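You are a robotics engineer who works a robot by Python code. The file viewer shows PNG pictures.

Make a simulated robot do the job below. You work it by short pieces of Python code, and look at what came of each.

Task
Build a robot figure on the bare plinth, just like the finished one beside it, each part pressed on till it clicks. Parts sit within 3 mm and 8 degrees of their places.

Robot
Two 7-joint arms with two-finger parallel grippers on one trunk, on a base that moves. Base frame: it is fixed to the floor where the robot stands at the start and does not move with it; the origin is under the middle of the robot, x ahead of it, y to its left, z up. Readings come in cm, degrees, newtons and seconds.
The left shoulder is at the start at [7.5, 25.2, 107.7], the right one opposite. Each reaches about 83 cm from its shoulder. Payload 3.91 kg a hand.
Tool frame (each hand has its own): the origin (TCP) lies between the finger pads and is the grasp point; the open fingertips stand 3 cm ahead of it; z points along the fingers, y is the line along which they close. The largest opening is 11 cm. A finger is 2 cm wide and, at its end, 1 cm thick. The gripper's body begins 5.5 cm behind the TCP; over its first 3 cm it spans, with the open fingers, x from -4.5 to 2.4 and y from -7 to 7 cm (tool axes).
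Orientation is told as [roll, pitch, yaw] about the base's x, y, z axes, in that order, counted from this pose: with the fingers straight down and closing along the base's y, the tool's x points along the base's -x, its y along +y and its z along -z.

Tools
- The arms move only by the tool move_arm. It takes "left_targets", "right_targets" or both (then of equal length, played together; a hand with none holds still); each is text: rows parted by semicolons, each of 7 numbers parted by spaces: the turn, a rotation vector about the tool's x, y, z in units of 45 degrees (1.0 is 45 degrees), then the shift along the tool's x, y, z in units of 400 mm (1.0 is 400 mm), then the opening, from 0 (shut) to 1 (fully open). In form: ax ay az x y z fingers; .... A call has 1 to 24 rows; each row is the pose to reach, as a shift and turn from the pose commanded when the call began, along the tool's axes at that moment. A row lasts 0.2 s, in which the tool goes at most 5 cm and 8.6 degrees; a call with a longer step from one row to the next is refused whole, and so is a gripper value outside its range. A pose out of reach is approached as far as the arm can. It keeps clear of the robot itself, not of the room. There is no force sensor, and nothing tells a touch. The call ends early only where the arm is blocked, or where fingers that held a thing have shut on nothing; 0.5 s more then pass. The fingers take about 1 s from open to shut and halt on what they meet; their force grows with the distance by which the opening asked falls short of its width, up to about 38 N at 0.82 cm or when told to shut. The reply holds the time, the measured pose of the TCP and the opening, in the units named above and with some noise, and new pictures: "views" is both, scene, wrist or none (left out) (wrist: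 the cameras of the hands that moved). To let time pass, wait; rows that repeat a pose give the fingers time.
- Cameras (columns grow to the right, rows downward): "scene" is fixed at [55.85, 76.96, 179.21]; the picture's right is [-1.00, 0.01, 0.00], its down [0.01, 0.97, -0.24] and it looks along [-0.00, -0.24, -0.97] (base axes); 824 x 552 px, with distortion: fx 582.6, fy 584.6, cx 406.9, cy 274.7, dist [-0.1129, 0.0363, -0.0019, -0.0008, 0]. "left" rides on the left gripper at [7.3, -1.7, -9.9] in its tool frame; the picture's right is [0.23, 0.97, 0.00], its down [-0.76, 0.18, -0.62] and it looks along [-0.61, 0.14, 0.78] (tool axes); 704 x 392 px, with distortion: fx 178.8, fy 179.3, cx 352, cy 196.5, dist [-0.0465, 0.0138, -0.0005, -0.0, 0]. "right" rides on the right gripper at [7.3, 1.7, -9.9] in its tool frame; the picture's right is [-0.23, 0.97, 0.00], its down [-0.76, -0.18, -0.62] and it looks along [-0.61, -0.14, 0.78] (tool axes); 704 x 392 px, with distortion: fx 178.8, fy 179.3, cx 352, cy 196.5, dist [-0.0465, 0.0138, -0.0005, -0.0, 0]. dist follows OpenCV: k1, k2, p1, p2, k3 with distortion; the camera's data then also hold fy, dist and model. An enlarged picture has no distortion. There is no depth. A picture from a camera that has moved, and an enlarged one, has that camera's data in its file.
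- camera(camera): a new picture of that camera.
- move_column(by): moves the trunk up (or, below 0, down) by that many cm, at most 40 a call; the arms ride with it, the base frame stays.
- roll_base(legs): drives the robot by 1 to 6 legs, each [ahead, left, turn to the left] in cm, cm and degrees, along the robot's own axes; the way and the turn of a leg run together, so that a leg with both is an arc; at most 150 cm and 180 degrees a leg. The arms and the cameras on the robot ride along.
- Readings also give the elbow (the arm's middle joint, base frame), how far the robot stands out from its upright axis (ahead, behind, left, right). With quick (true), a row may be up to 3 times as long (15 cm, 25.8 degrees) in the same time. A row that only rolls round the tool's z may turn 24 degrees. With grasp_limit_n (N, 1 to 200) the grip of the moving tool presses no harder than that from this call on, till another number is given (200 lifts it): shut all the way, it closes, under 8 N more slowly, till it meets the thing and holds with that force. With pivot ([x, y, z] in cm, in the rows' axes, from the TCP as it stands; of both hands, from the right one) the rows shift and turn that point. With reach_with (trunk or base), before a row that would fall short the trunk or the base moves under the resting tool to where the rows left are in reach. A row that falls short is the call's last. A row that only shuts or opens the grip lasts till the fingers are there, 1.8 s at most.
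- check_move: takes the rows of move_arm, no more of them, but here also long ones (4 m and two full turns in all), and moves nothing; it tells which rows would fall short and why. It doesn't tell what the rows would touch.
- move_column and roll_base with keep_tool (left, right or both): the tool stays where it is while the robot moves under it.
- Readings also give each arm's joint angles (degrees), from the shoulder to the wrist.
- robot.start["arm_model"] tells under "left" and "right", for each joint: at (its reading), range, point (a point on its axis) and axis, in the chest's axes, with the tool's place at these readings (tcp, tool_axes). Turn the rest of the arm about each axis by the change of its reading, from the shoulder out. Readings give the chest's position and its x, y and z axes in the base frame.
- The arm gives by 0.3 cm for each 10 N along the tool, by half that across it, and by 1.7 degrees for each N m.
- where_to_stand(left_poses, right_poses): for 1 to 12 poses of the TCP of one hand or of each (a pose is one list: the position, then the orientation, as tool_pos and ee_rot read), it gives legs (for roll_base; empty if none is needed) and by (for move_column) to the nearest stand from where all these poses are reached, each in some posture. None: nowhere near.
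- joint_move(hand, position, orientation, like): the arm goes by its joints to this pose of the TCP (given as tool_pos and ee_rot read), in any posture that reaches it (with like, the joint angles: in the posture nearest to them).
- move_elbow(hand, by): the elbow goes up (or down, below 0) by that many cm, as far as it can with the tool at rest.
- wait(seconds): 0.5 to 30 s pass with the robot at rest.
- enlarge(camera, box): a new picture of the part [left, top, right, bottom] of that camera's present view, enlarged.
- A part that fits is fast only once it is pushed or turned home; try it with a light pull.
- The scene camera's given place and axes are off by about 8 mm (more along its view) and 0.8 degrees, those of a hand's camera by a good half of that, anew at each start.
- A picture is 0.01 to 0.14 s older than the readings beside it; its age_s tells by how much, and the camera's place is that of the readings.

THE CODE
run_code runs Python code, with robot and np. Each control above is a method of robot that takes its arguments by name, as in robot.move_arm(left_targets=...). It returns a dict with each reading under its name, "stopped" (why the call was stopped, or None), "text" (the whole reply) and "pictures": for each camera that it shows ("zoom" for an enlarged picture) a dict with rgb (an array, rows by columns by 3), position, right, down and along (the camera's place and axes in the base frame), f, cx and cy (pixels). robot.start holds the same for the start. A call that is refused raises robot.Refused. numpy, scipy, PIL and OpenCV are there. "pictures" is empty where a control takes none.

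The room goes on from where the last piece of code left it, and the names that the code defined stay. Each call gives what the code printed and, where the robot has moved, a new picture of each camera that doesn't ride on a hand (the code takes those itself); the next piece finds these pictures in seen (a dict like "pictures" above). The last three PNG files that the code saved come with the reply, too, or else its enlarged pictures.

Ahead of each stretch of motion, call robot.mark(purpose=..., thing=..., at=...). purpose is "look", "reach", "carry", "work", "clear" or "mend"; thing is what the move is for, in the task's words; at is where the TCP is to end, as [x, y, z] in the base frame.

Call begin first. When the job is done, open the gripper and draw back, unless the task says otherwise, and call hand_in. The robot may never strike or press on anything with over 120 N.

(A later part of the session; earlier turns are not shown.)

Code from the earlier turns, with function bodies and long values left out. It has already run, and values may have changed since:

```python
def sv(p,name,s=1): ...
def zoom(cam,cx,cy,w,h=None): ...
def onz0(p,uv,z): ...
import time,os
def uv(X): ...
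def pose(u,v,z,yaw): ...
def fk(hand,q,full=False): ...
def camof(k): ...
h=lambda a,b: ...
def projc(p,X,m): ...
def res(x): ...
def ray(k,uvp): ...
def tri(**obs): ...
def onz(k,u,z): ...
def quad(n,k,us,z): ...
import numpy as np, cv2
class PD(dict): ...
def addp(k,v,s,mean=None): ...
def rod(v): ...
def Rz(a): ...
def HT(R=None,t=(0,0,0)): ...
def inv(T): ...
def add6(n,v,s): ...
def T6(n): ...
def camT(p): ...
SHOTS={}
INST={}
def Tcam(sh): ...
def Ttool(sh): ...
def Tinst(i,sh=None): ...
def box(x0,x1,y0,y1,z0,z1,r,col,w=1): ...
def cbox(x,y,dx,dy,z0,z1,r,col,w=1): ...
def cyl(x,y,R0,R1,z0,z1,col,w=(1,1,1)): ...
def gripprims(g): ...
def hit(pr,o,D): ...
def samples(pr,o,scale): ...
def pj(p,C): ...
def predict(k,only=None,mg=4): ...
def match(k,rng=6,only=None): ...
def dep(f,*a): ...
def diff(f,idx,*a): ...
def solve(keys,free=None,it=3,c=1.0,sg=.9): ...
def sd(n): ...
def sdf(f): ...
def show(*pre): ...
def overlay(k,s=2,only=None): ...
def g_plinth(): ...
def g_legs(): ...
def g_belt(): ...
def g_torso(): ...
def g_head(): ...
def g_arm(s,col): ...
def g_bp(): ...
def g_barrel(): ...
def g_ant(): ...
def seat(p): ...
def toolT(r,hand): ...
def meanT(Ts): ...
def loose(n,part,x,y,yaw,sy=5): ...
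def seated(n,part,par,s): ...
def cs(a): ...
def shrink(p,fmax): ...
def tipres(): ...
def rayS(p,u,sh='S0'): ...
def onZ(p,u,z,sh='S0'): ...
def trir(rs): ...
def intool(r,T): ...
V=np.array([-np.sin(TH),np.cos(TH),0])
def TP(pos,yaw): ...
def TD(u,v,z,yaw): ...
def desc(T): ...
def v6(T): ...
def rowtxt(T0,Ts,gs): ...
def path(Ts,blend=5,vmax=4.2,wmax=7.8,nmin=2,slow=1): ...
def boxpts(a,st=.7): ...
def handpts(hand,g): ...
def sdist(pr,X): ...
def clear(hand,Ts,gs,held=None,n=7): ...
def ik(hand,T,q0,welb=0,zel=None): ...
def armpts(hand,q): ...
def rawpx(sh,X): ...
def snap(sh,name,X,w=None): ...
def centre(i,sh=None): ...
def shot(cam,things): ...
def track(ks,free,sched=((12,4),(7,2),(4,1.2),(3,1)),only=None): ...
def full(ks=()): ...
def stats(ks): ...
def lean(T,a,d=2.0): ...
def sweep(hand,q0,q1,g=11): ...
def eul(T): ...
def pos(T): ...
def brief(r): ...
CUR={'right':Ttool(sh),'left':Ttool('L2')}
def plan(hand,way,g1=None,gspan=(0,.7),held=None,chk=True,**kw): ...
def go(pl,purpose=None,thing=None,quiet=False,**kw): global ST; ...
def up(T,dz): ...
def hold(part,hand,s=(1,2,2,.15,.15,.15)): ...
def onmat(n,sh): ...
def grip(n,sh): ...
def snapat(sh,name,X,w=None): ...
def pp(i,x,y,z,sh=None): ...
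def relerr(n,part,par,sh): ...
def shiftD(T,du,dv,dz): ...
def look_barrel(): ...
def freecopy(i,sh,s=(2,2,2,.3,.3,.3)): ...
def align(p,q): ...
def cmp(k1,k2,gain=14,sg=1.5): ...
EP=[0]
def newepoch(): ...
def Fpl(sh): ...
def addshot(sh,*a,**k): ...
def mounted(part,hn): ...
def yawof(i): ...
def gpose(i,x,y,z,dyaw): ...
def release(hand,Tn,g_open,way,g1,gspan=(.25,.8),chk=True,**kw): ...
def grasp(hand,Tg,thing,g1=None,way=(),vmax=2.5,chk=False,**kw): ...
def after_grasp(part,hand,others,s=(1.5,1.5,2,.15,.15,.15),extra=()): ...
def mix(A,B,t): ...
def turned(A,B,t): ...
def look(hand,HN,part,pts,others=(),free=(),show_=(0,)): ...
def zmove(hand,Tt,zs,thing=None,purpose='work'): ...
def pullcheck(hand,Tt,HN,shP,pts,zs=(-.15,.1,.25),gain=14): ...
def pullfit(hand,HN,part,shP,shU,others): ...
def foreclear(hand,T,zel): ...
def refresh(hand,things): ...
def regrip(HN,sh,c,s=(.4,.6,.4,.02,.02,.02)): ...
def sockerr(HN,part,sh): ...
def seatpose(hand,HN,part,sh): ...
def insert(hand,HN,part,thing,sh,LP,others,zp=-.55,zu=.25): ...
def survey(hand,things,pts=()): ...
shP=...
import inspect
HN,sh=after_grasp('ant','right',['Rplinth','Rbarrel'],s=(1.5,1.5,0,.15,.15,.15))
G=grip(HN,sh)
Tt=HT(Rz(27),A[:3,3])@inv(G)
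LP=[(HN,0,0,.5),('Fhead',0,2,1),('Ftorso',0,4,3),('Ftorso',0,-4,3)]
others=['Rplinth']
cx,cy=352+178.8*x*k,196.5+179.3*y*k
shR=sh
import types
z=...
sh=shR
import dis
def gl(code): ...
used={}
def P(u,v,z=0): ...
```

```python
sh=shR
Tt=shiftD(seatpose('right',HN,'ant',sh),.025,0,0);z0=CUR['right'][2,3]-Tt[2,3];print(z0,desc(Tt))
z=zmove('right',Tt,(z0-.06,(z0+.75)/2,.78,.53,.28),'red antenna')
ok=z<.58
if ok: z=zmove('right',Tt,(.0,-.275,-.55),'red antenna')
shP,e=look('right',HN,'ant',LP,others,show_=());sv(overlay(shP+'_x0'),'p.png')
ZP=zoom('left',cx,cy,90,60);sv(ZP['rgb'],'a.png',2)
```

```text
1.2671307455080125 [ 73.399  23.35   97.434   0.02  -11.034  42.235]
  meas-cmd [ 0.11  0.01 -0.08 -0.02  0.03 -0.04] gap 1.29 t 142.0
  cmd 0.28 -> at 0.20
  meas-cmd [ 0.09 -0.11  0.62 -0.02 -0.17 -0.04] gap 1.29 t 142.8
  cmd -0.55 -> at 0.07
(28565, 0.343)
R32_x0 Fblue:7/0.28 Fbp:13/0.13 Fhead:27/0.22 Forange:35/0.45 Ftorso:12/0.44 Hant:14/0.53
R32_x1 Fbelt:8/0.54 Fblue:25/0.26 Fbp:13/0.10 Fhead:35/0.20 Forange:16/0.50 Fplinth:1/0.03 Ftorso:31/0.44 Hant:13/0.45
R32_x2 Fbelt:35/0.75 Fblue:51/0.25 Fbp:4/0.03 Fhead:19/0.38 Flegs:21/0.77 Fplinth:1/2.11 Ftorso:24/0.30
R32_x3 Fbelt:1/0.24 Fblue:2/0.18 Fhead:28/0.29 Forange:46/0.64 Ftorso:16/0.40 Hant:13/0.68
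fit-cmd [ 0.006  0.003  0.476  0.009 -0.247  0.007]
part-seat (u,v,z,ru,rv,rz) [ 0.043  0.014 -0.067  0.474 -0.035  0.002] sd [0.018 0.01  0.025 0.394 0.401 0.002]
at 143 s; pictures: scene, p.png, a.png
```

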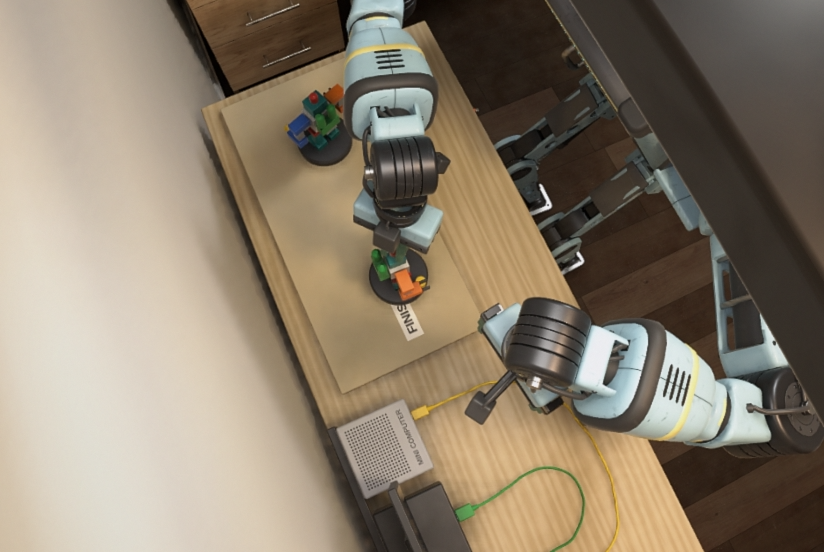

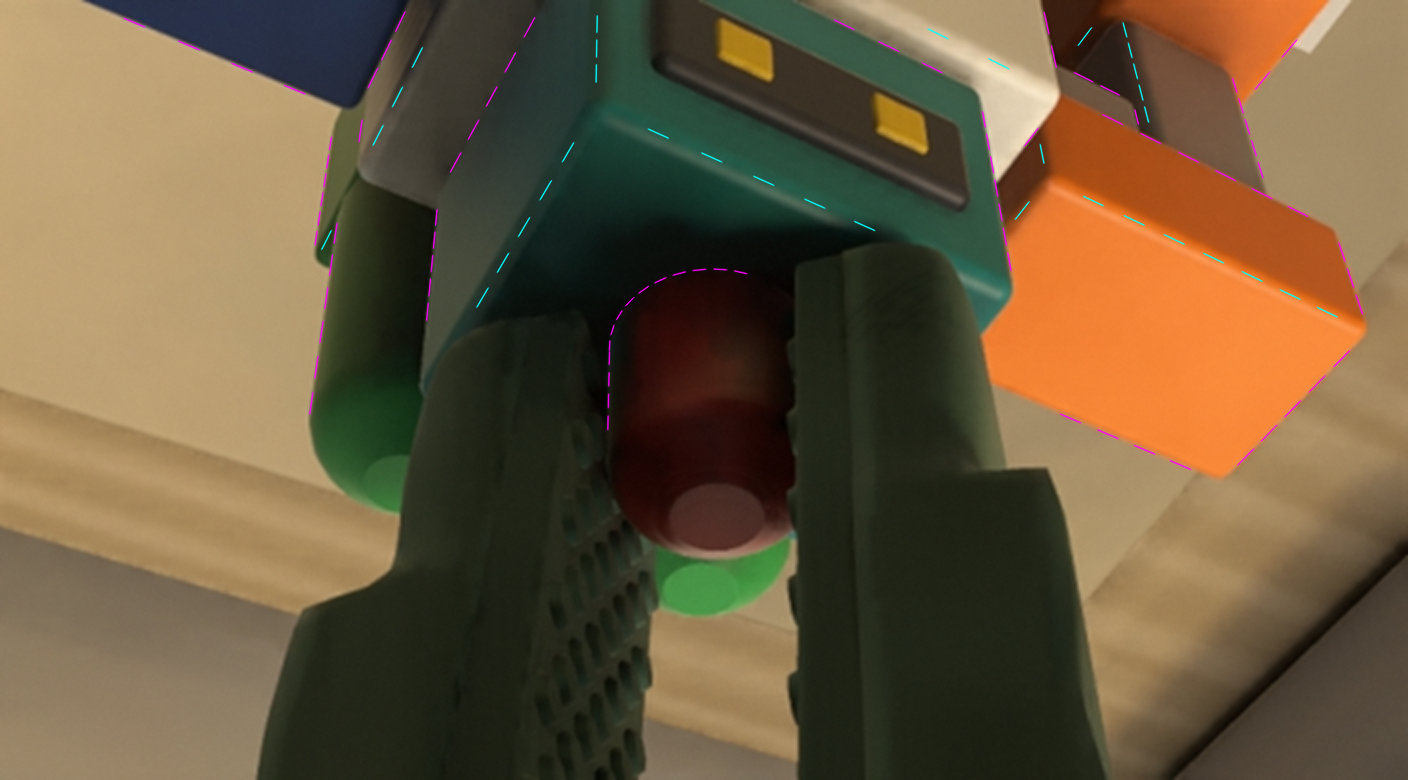

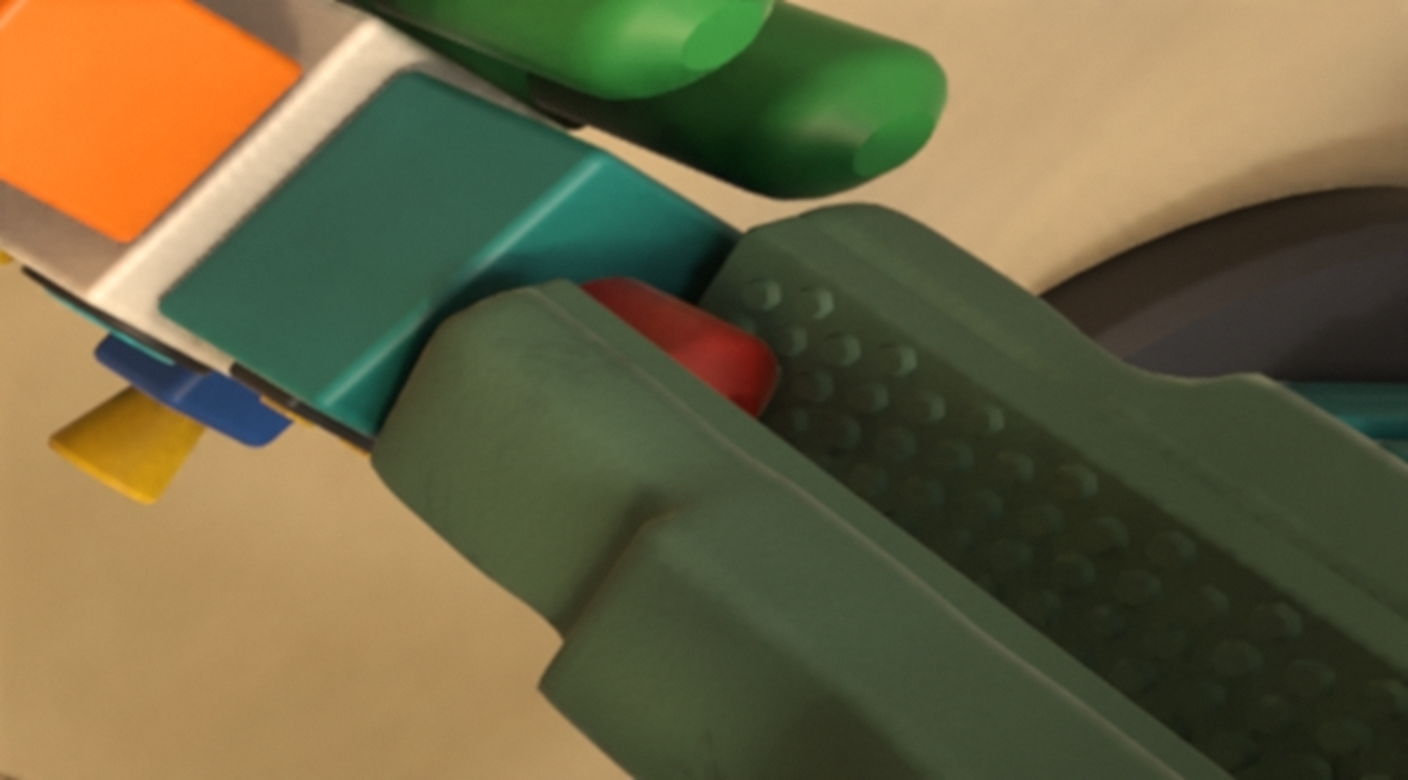

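```python
shU=pullcheck('right',Tt,HN,shP,LP,zs=(-.15,.18,.36))
try: pullfit('right',HN,'ant',shP,shU,others)
except Exception as ex: print('pullfit',repr(ex))
ZU=zoom('left',cx,cy,90,60);sv(ZU['rgb'],'b.png',2)
for f_ in ('c.png','p.png'):
    if os.path.exists(f_): os.remove(f_)
```

```text
meas-cmd [-0.02 -0.06 -0.22 -0.02  0.23 -0.04] gap 1.29 t 143.9
  cmd 0.36 -> at 0.14
pullfit ValueError('need at least one array to concatenate')
at 144 s; pictures: scene, a.png, b.png
```

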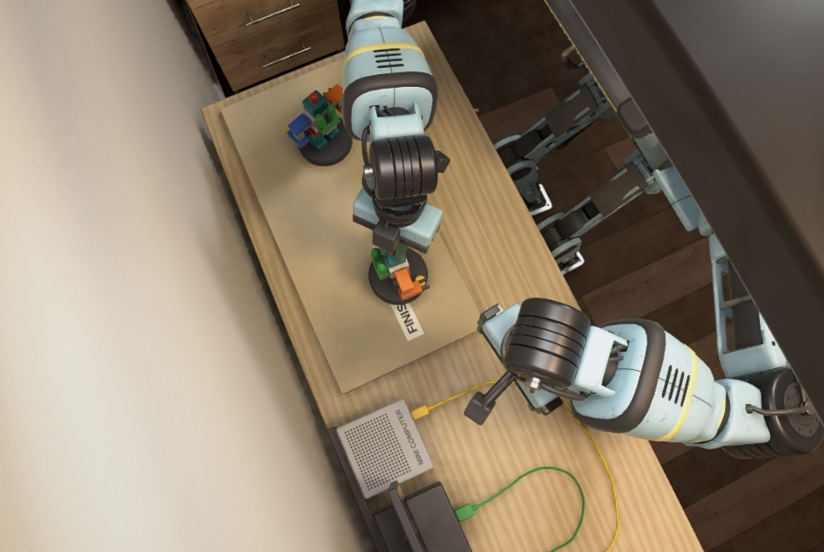

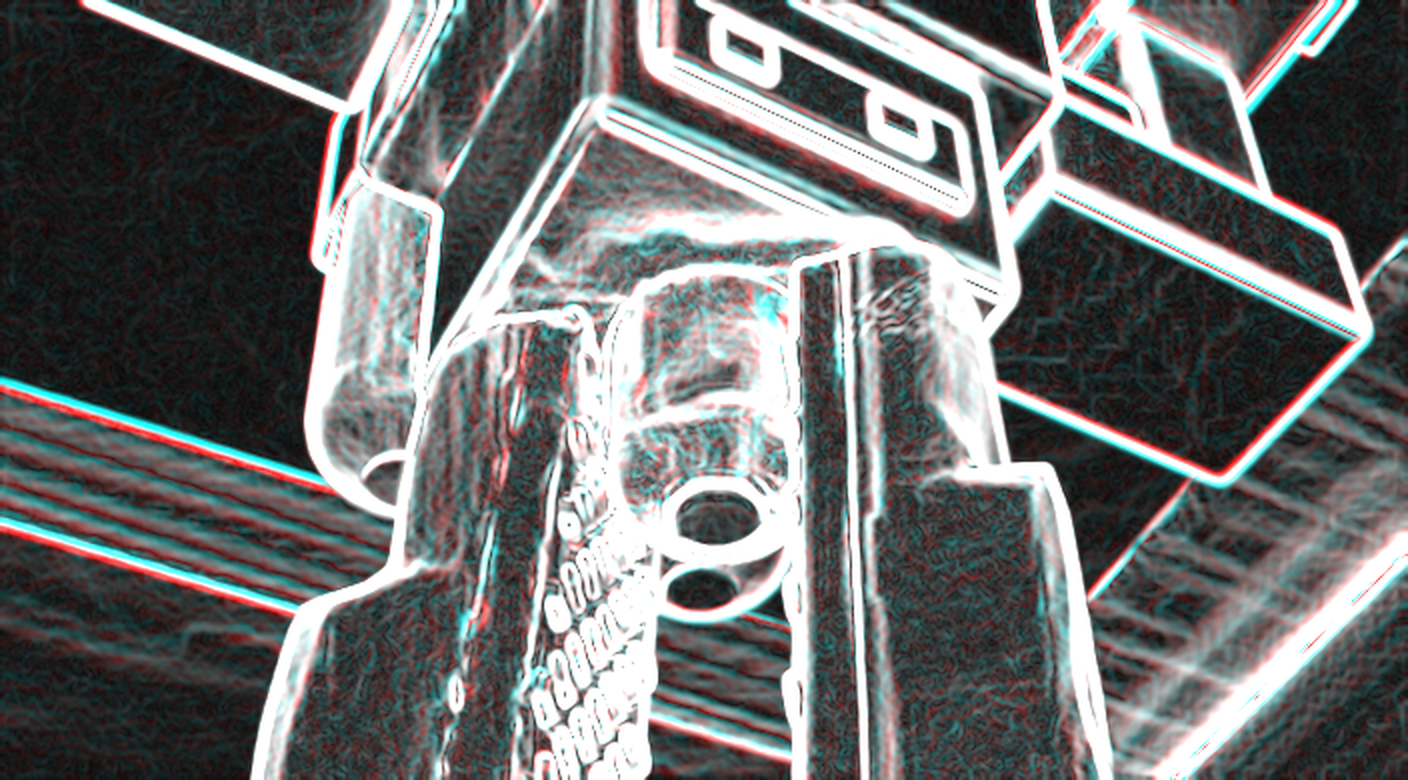

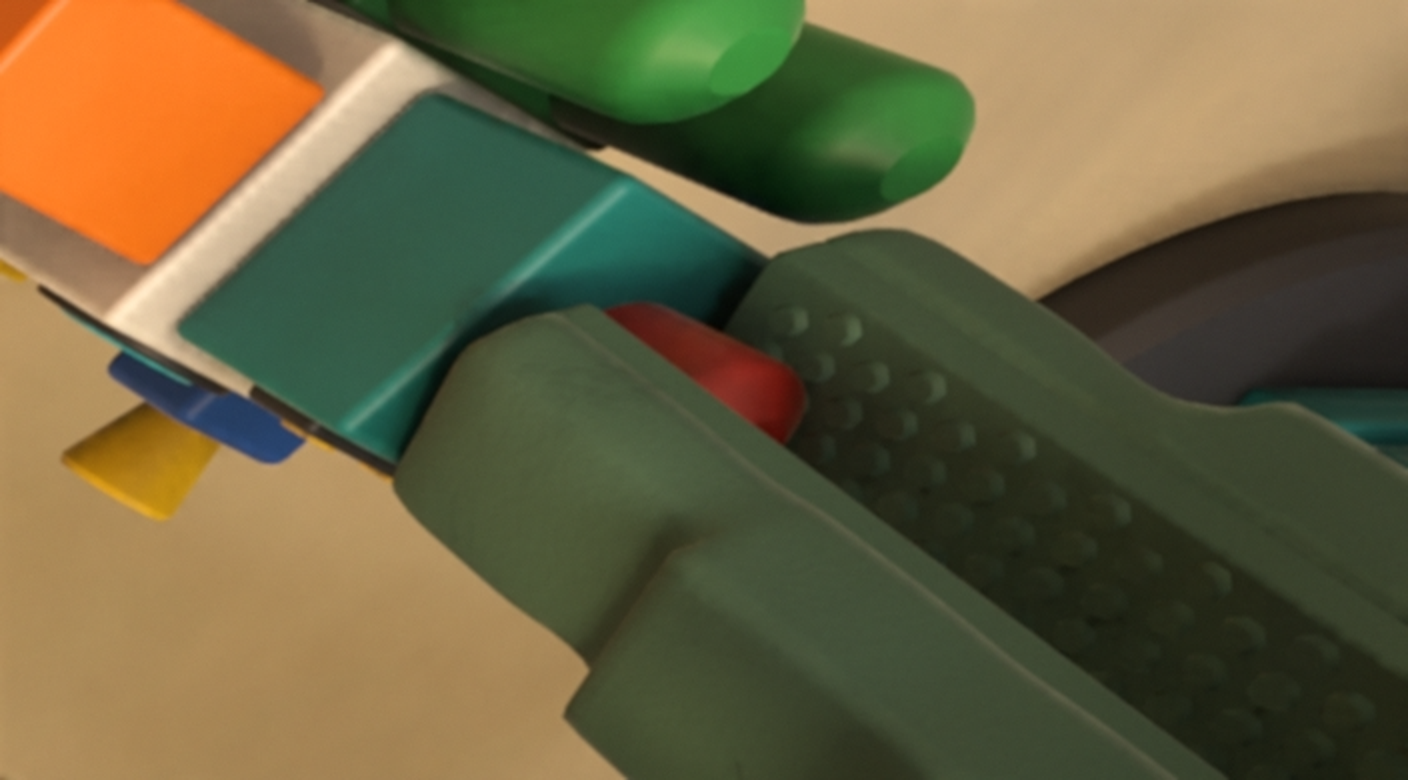

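```python
sv(cmp(shP+'_x2',shU+'_x2',8,1.2),'a.png',2)
if os.path.exists('b.png'): os.remove('b.png')
mounted('ant',HN)
PL=release('right',up(Tt,-.02),3.0,[up(Tt,6),lean(TD(62,2,106,30),11)],11)
for T_,g_ in zip(PL[1],PL[2]): print(np.round(desc(T_),1),round(g_,1))
```

```text
13 rows; fing-Fhead 0.24@0, fing-Fant 0.79@0, fing-Fbp 0.81@0, fing-Ftorso 2.18@0, fing-Fblue 2.54@0, fing-Forange 2.81@0, body-Fant 4.54@0
every row is in reach
[ 73.4  23.4  97.4   0.  -11.   42.2] 0
[ 73.4  23.4  97.4   0.  -11.   42.2] 0
[ 73.4  23.4  97.4   0.  -11.   42.2] 3.0
[ 73.4  23.4  98.2   0.  -11.   42.2] 3.0
[ 73.4  23.3 100.5   0.  -11.   42.2] 3.0
[ 72.3  21.4 103.3   0.  -11.   41.1] 3.7
[ 70.5  18.  104.1   0.  -11.   39.2] 5.2
[ 68.7  14.7 104.5   0.  -11.   37.3] 6.6
[ 66.8  11.3 104.9   0.  -11.   35.4] 8.1
[ 65.    7.9 105.2   0.  -11.   33.5] 9.5
[ 63.1   4.5 105.6   0.  -11.   31.5] 11.0
[ 62.    2.5 105.9   0.  -11.   30.4] 11.0
[ 61.7   1.8 106.    0.  -11.   30. ] 11.0
at 144 s; pictures: scene, a.png
```

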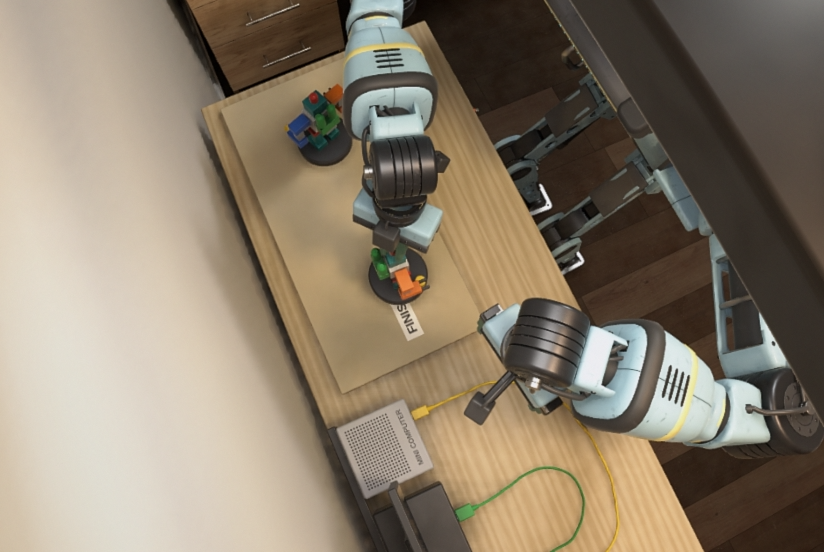

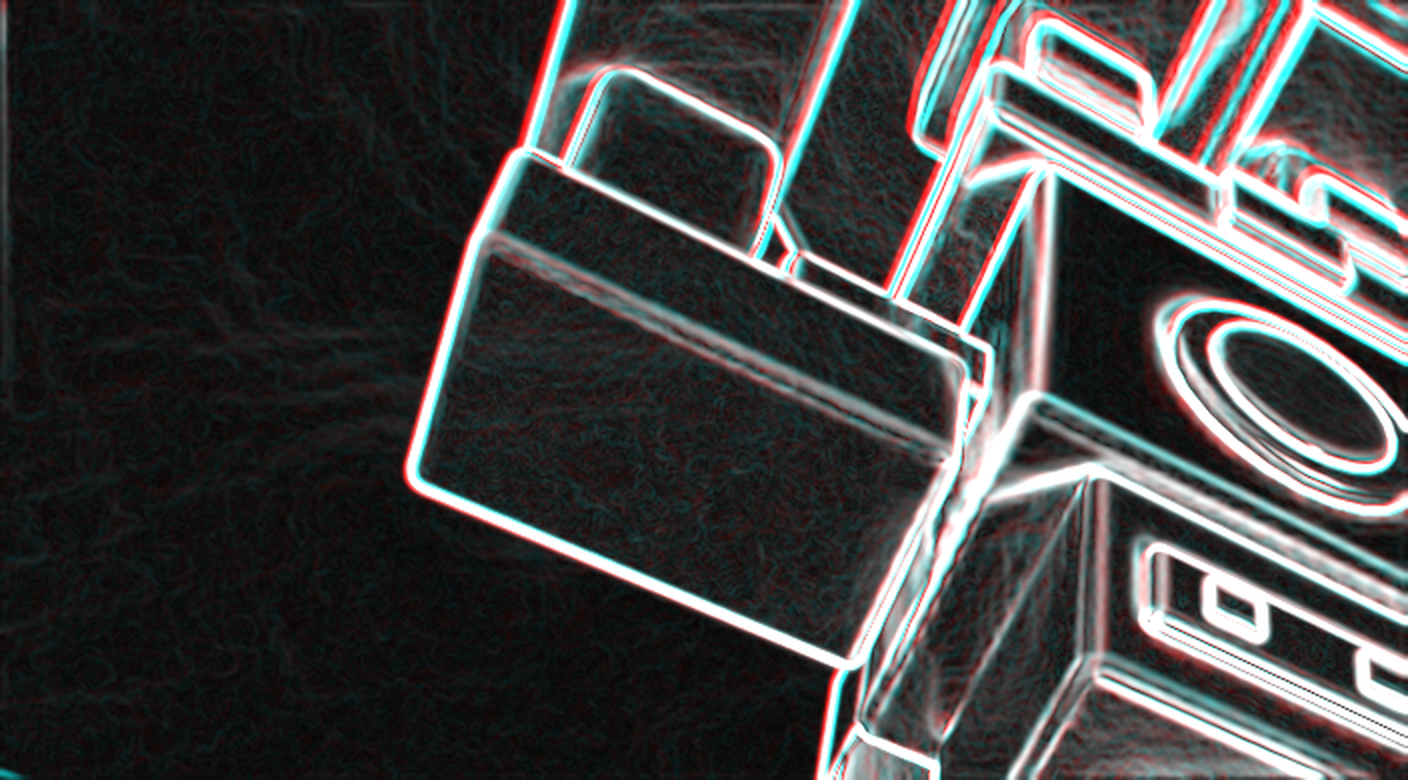

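```python
go(PL,'clear','red antenna')
shS,ksS=shot('scene',['Ftorso','Fplinth','Rtorso','Rplinth']);print(track(ksS,['e%d.'%EP[0]]))
shL,ksL=shot('left',['Fhead','Ftorso','Fplinth','Rplinth']);print(track(ksL,['s.'+shL]))
shR,ksR=shot('right',['Fhead','Ftorso','Flegs','Fplinth','Rhead','Rtorso','Rplinth']);print(track(ksR,['s.'+shR]))
print(full(ksS+ksL+ksR));stats(ksS+ksL+ksR)
for part in ('barrel','legs','belt','torso','blue','orange','head','bp','ant'):
    a_=inv(Tinst('Fplinth'))@Tinst('F'+part);b_=inv(Tinst('Rplinth'))@Tinst('R'+part)
    print(part,np.round(v6(inv(b_)@a_),2))
sv(overlay(ksS[0],1.5),'a.png');sv(overlay(ksL[0]),'b.png');sv(SHOTS[shR]['raw'],'c.png',2)
```

```text
t 147.3 stopped None trunk [-34.1, 17.3]
  left [  66.03   45.98  103.84    0.1    -0.4  -170.2 ] gap 11.0 [133.9, 63.8, -79.3, 106.2, 102.4, -109.6, -127.3] elbow z 112.34
  right [ 61.81   1.75 105.99  -0.2  -11.    30.1 ] gap 10.97 [138.1, 31.5, -76.1, 119.7, 104.0, -97.1, 63.1] elbow z 117.24
["right joints allow a turn about the tool's z of: [110.0, -230.0]"]
  meas-cmd [ 0.14 -0.06  0.03 -0.2   0.    0.1 ] gap 10.97 t 147.3
(1280, 0.332)
(949, 0.378)
(838, 0.331)
(31633, 0.34)
S8_Ftorso Fant:10/0.05 Fbarrel:11/0.07 Fbelt:5/0.86 Fblue:36/0.37 Fbp:32/0.65 Fhead:54/0.24 Flegs:10/1.62 Forange:63/0.30 Fplinth:57/0.14 Ftorso:28/0.70
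S8_Fplinth Fant:10/0.11 Fbarrel:11/0.17 Fbelt:5/0.87 Fblue:23/0.57 Fbp:32/0.65 Fhead:54/0.16 Flegs:6/0.10 Forange:63/0.27 Fplinth:76/0.15 Ftorso:28/0.66
S8_Rtorso Rant:12/0.08 Rbelt:9/0.65 Rblue:63/0.30 Rbp:47/0.24 Rhead:37/0.33 Rlegs:54/0.22 Rorange:45/0.23 Rplinth:29/0.11 Rtorso:27/0.54
S8_Rplinth Rant:11/0.14 Rbelt:9/0.54 Rblue:65/0.32 Rbp:47/0.30 Rhead:35/0.40 Rlegs:55/0.21 Rorange:30/0.29 Rplinth:65/0.27 Rtorso:27/0.49
L34_Fhead Fant:18/0.11 Fbelt:9/0.44 Fblue:7/0.42 Fbp:26/0.50 Fhead:40/0.31 Flegs:1/0.58 Forange:38/0.21 Fplinth:3/0.27 Ftorso:25/0.11 Rlegs:20/0.66 Rplinth:38/0.43
L34_Ftorso Fant:18/0.12 Fbelt:10/0.41 Fblue:7/0.40 Fbp:40/0.39 Fhead:40/0.34 Flegs:7/0.32 Forange:66/0.31 Fplinth:9/0.30 Ftorso:26/0.13 Rplinth:16/0.20
L34_Fplinth Fbarrel:15/0.21 Fbelt:10/0.49 Fbp:17/0.39 Fhead:14/0.62 Flegs:9/0.12 Forange:66/0.35 Fplinth:69/0.35 Ftorso:21/0.18
L34_Rplinth Fant:20/0.10 Fblue:2/0.28 Fbp:5/0.22 Fhead:18/0.15 Rbarrel:9/0.37 Rbelt:15/0.74 Rblue:3/0.08 Rbp:18/0.36 Rlegs:79/0.65 Rplinth:79/0.36 Rtorso:16/0.93
R34_Fhead Fbelt:2/0.94 Fblue:43/0.39 Fbp:7/0.07 Fhead:6/0.44 Flegs:1/0.78 Ftorso:1/0.07
R34_Ftorso Fbelt:2/0.74 Fblue:47/0.42 Fbp:7/0.31 Fhead:6/0.14 Flegs:2/0.81 Fplinth:11/0.24 Ftorso:1/0.37
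R34_Flegs Fbelt:2/1.06 Fblue:48/0.29 Fbp:2/0.04 Fhead:2/0.52 Flegs:6/0.16 Fplinth:47/0.38 Ftorso:1/0.26
R34_Fplinth Fbelt:2/1.06 Fblue:32/0.49 Flegs:6/0.28 Fplinth:58/0.28 Ftorso:1/0.63
R34_Rhead Rbelt:1/0.21 Rblue:6/0.86 Rbp:44/0.27 Rhead:14/0.21 Rlegs:3/1.06 Rorange:19/0.21 Rplinth:5/0.55 Rtorso:18/0.45
R34_Rtorso Rbelt:8/0.26 Rblue:6/0.96 Rbp:44/0.44 Rhead:14/0.20 Rlegs:23/0.53 Rorange:45/0.25 Rplinth:16/0.36 Rtorso:20/0.17
R34_Rplinth Rbarrel:8/0.26 Rbelt:8/0.28 Rbp:22/0.41 Rlegs:36/0.56 Rorange:62/0.23 Rplinth:56/0.34 Rtorso:17/0.29
barrel [-0.   -0.01 -0.01 -0.2   0.04 -0.  ]
legs [-0.    0.   -0.    0.01  0.13 -0.31]
belt [ 0.01  0.01 -0.02 -0.07  0.13 -0.32]
torso [ 0.   -0.   -0.02  0.02  0.15 -0.42]
blue [ 0.03 -0.01 -0.01  0.02  0.08 -0.18]
orange [-0.02 -0.    0.    0.01  0.07 -0.55]
head [-0.   -0.   -0.01  0.12  0.28 -0.6 ]
bp [ 0.    0.02  0.01  0.02  0.22 -0.39]
ant [ 0.   -0.01  0.01  0.1   0.22 -0.6 ]
at 147 s; pictures: scene, a.png, b.png, c.png
```

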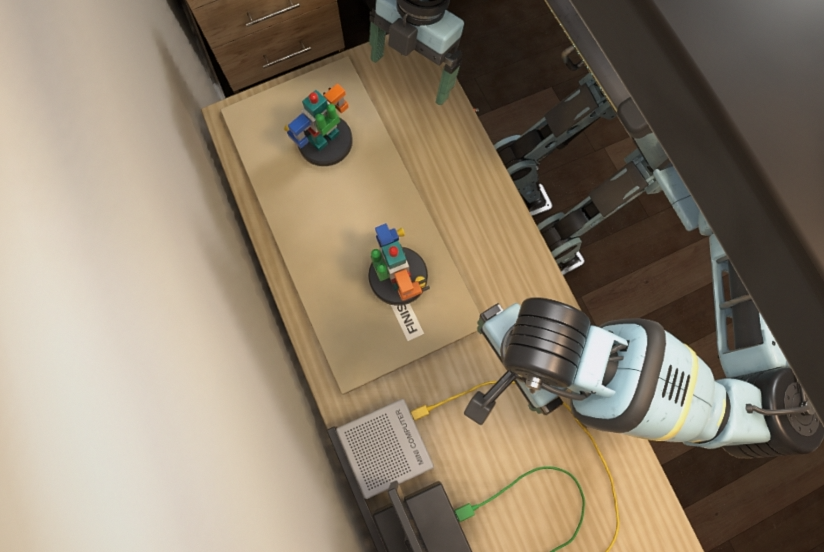

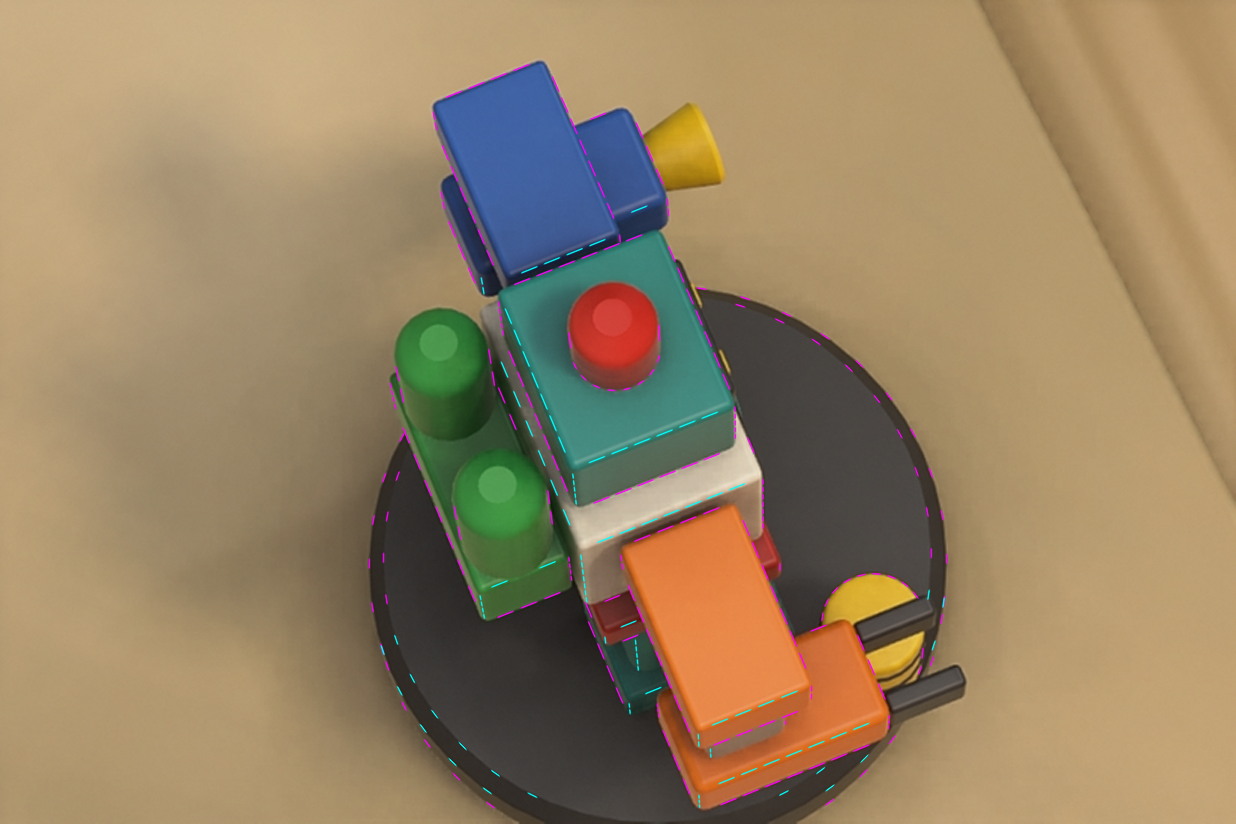

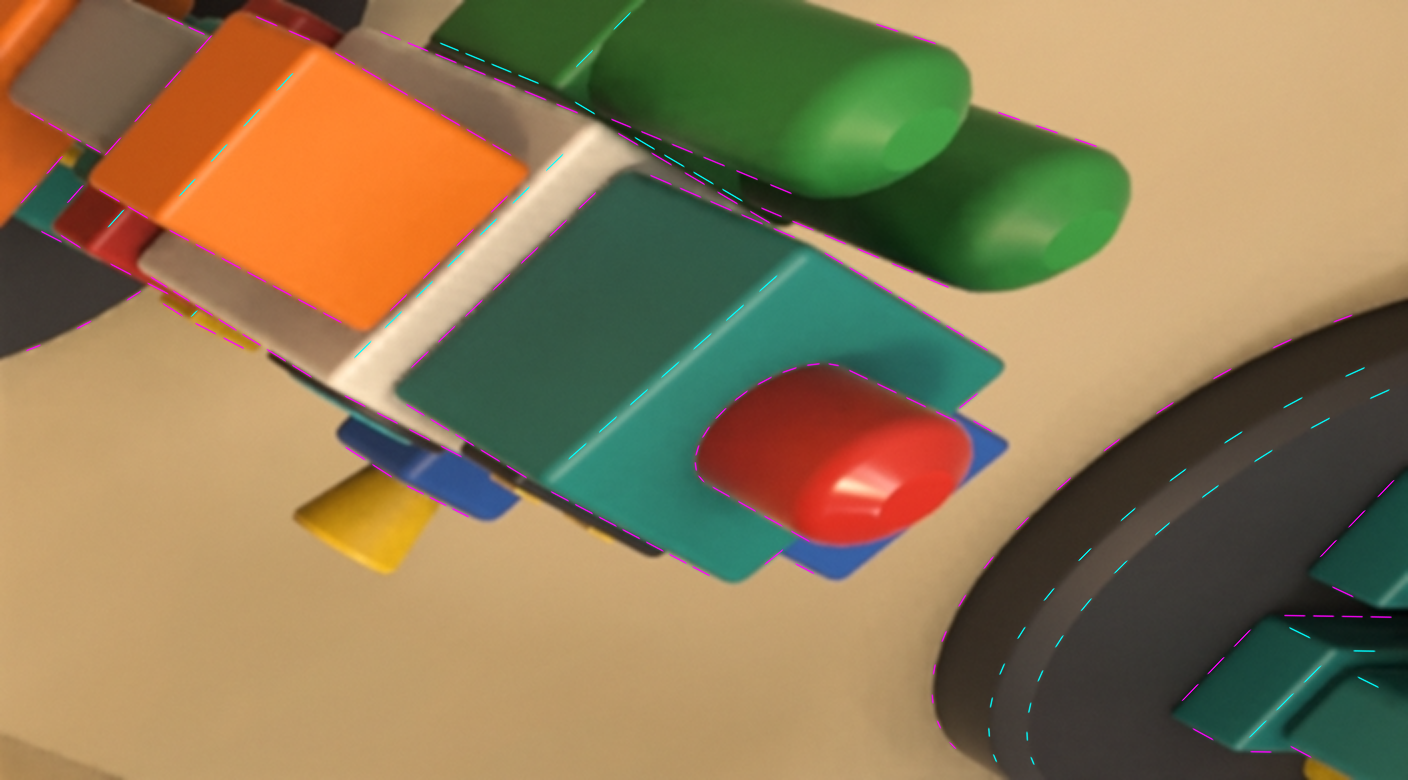

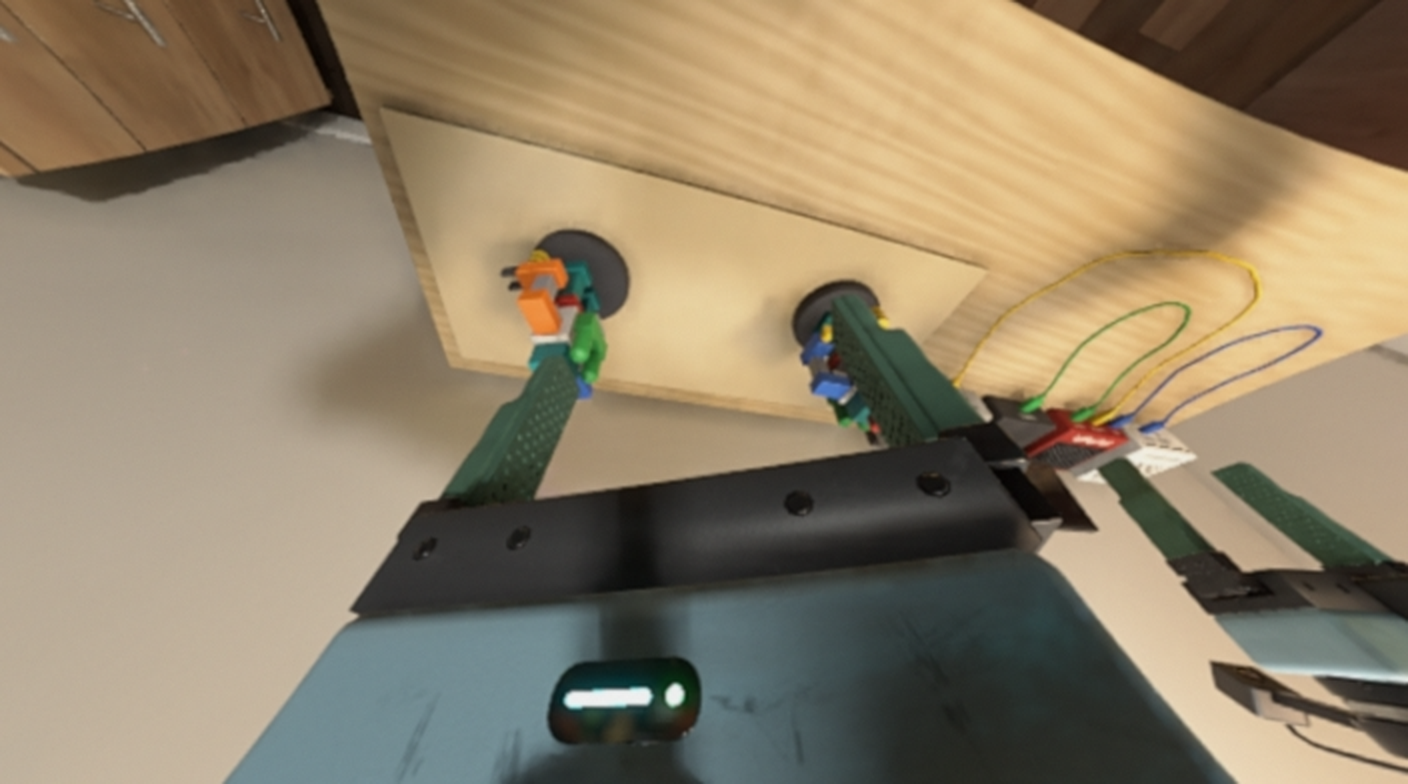

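```python
for f_ in ('a.png','b.png','c.png'):
    if os.path.exists(f_): os.remove(f_)
sv(zoom('scene',350,225,540,360)['rgb'],'a.png',1.5)
sv(zoom('scene',320,125,150,100)['rgb'],'b.png',1)
sv(zoom('scene',398,265,150,100)['rgb'],'c.png',1)
```

```text
at 147 s; pictures: a.png, b.png, c.png
```

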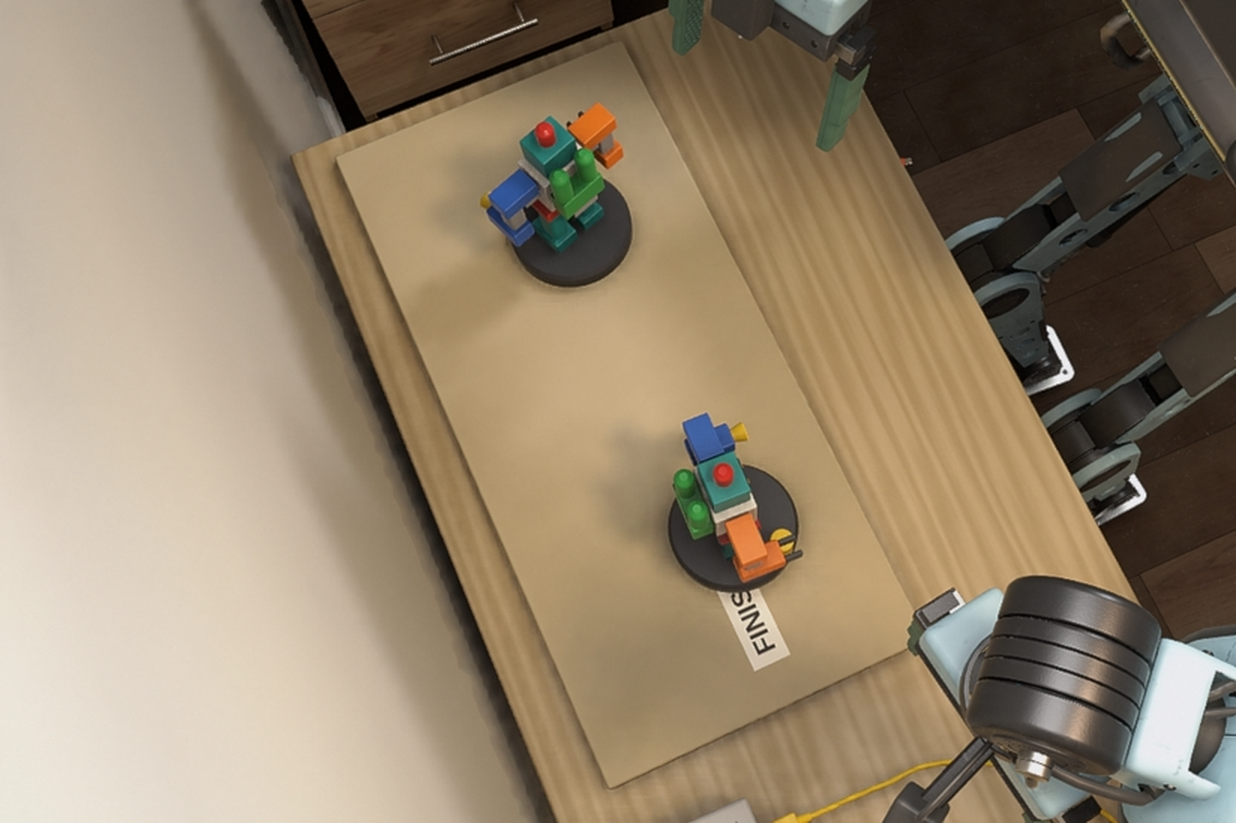

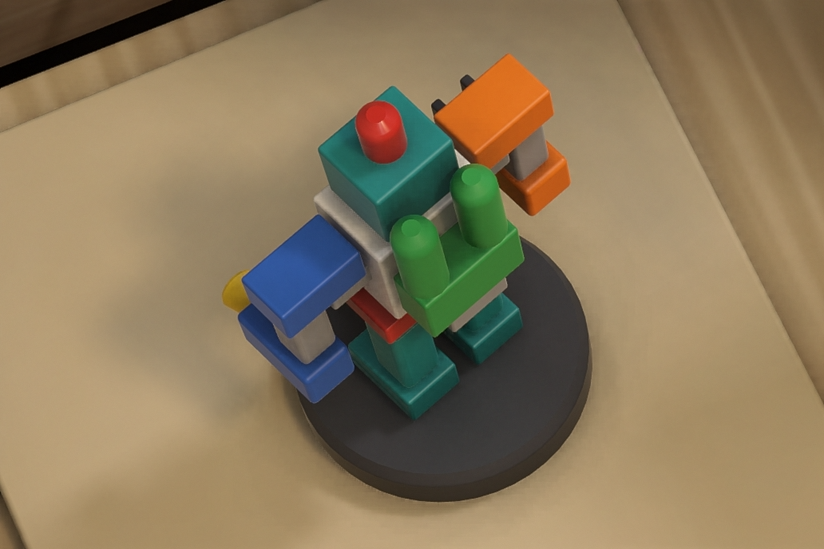

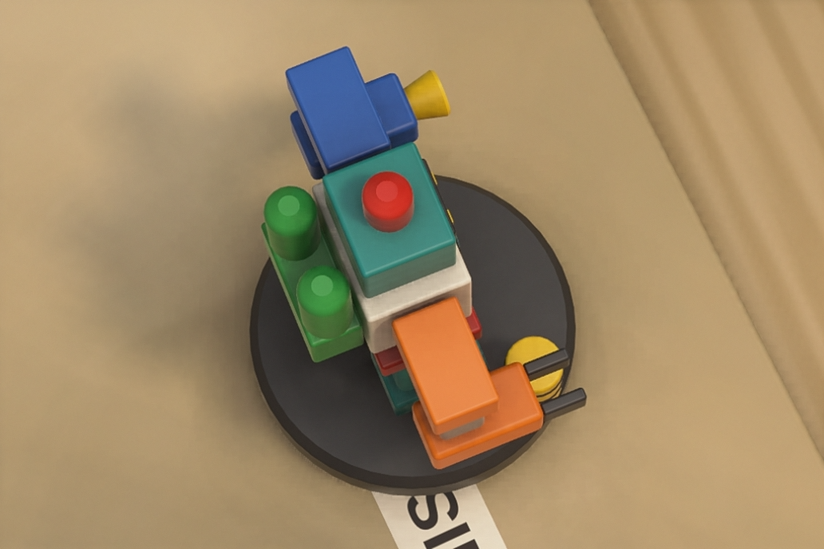

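```python
for f_ in ('a.png','b.png','c.png'):
    if os.path.exists(f_): os.remove(f_)
sv(zoom('scene',490,115,138,92)['rgb'],'a.png',1)
sv(robot.start['pictures']['scene']['rgb'],'b.png',1.5)
```

```text
at 147 s; pictures: a.png, b.png
```

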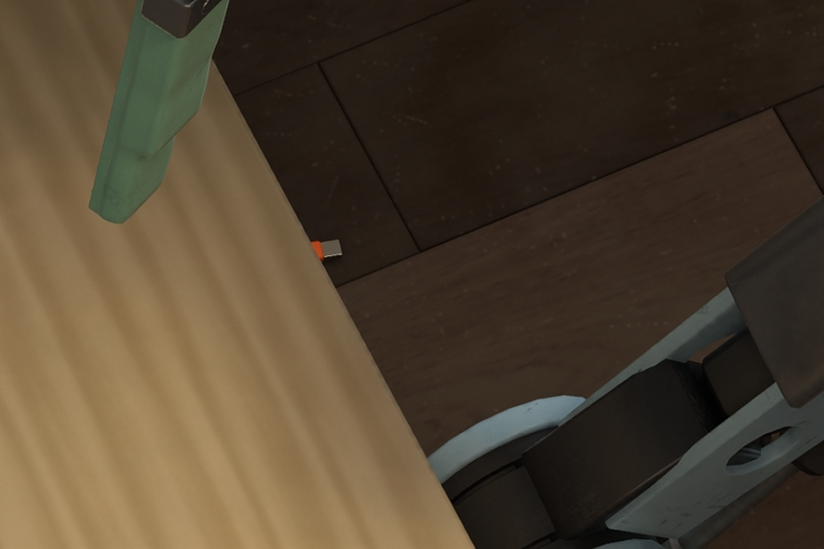

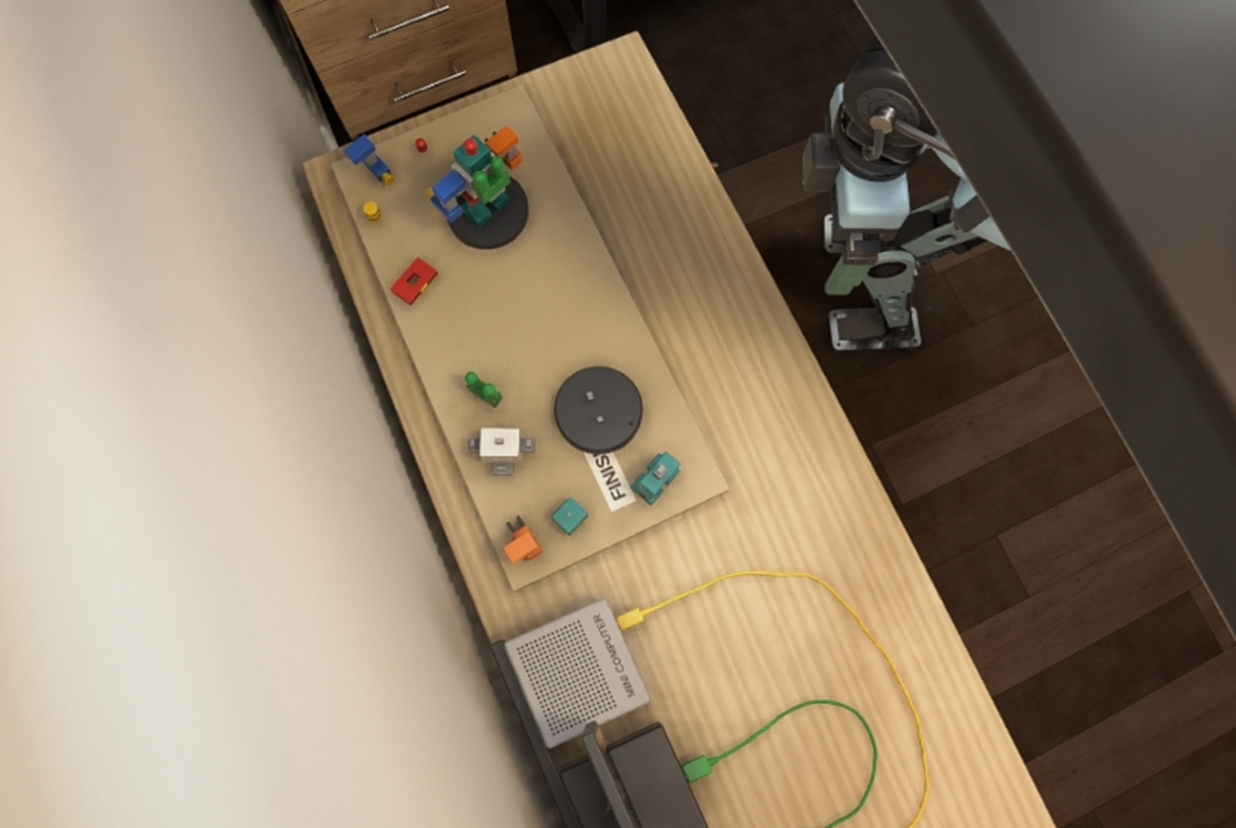

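Request:
hand_in()

```text
Handed in.
```

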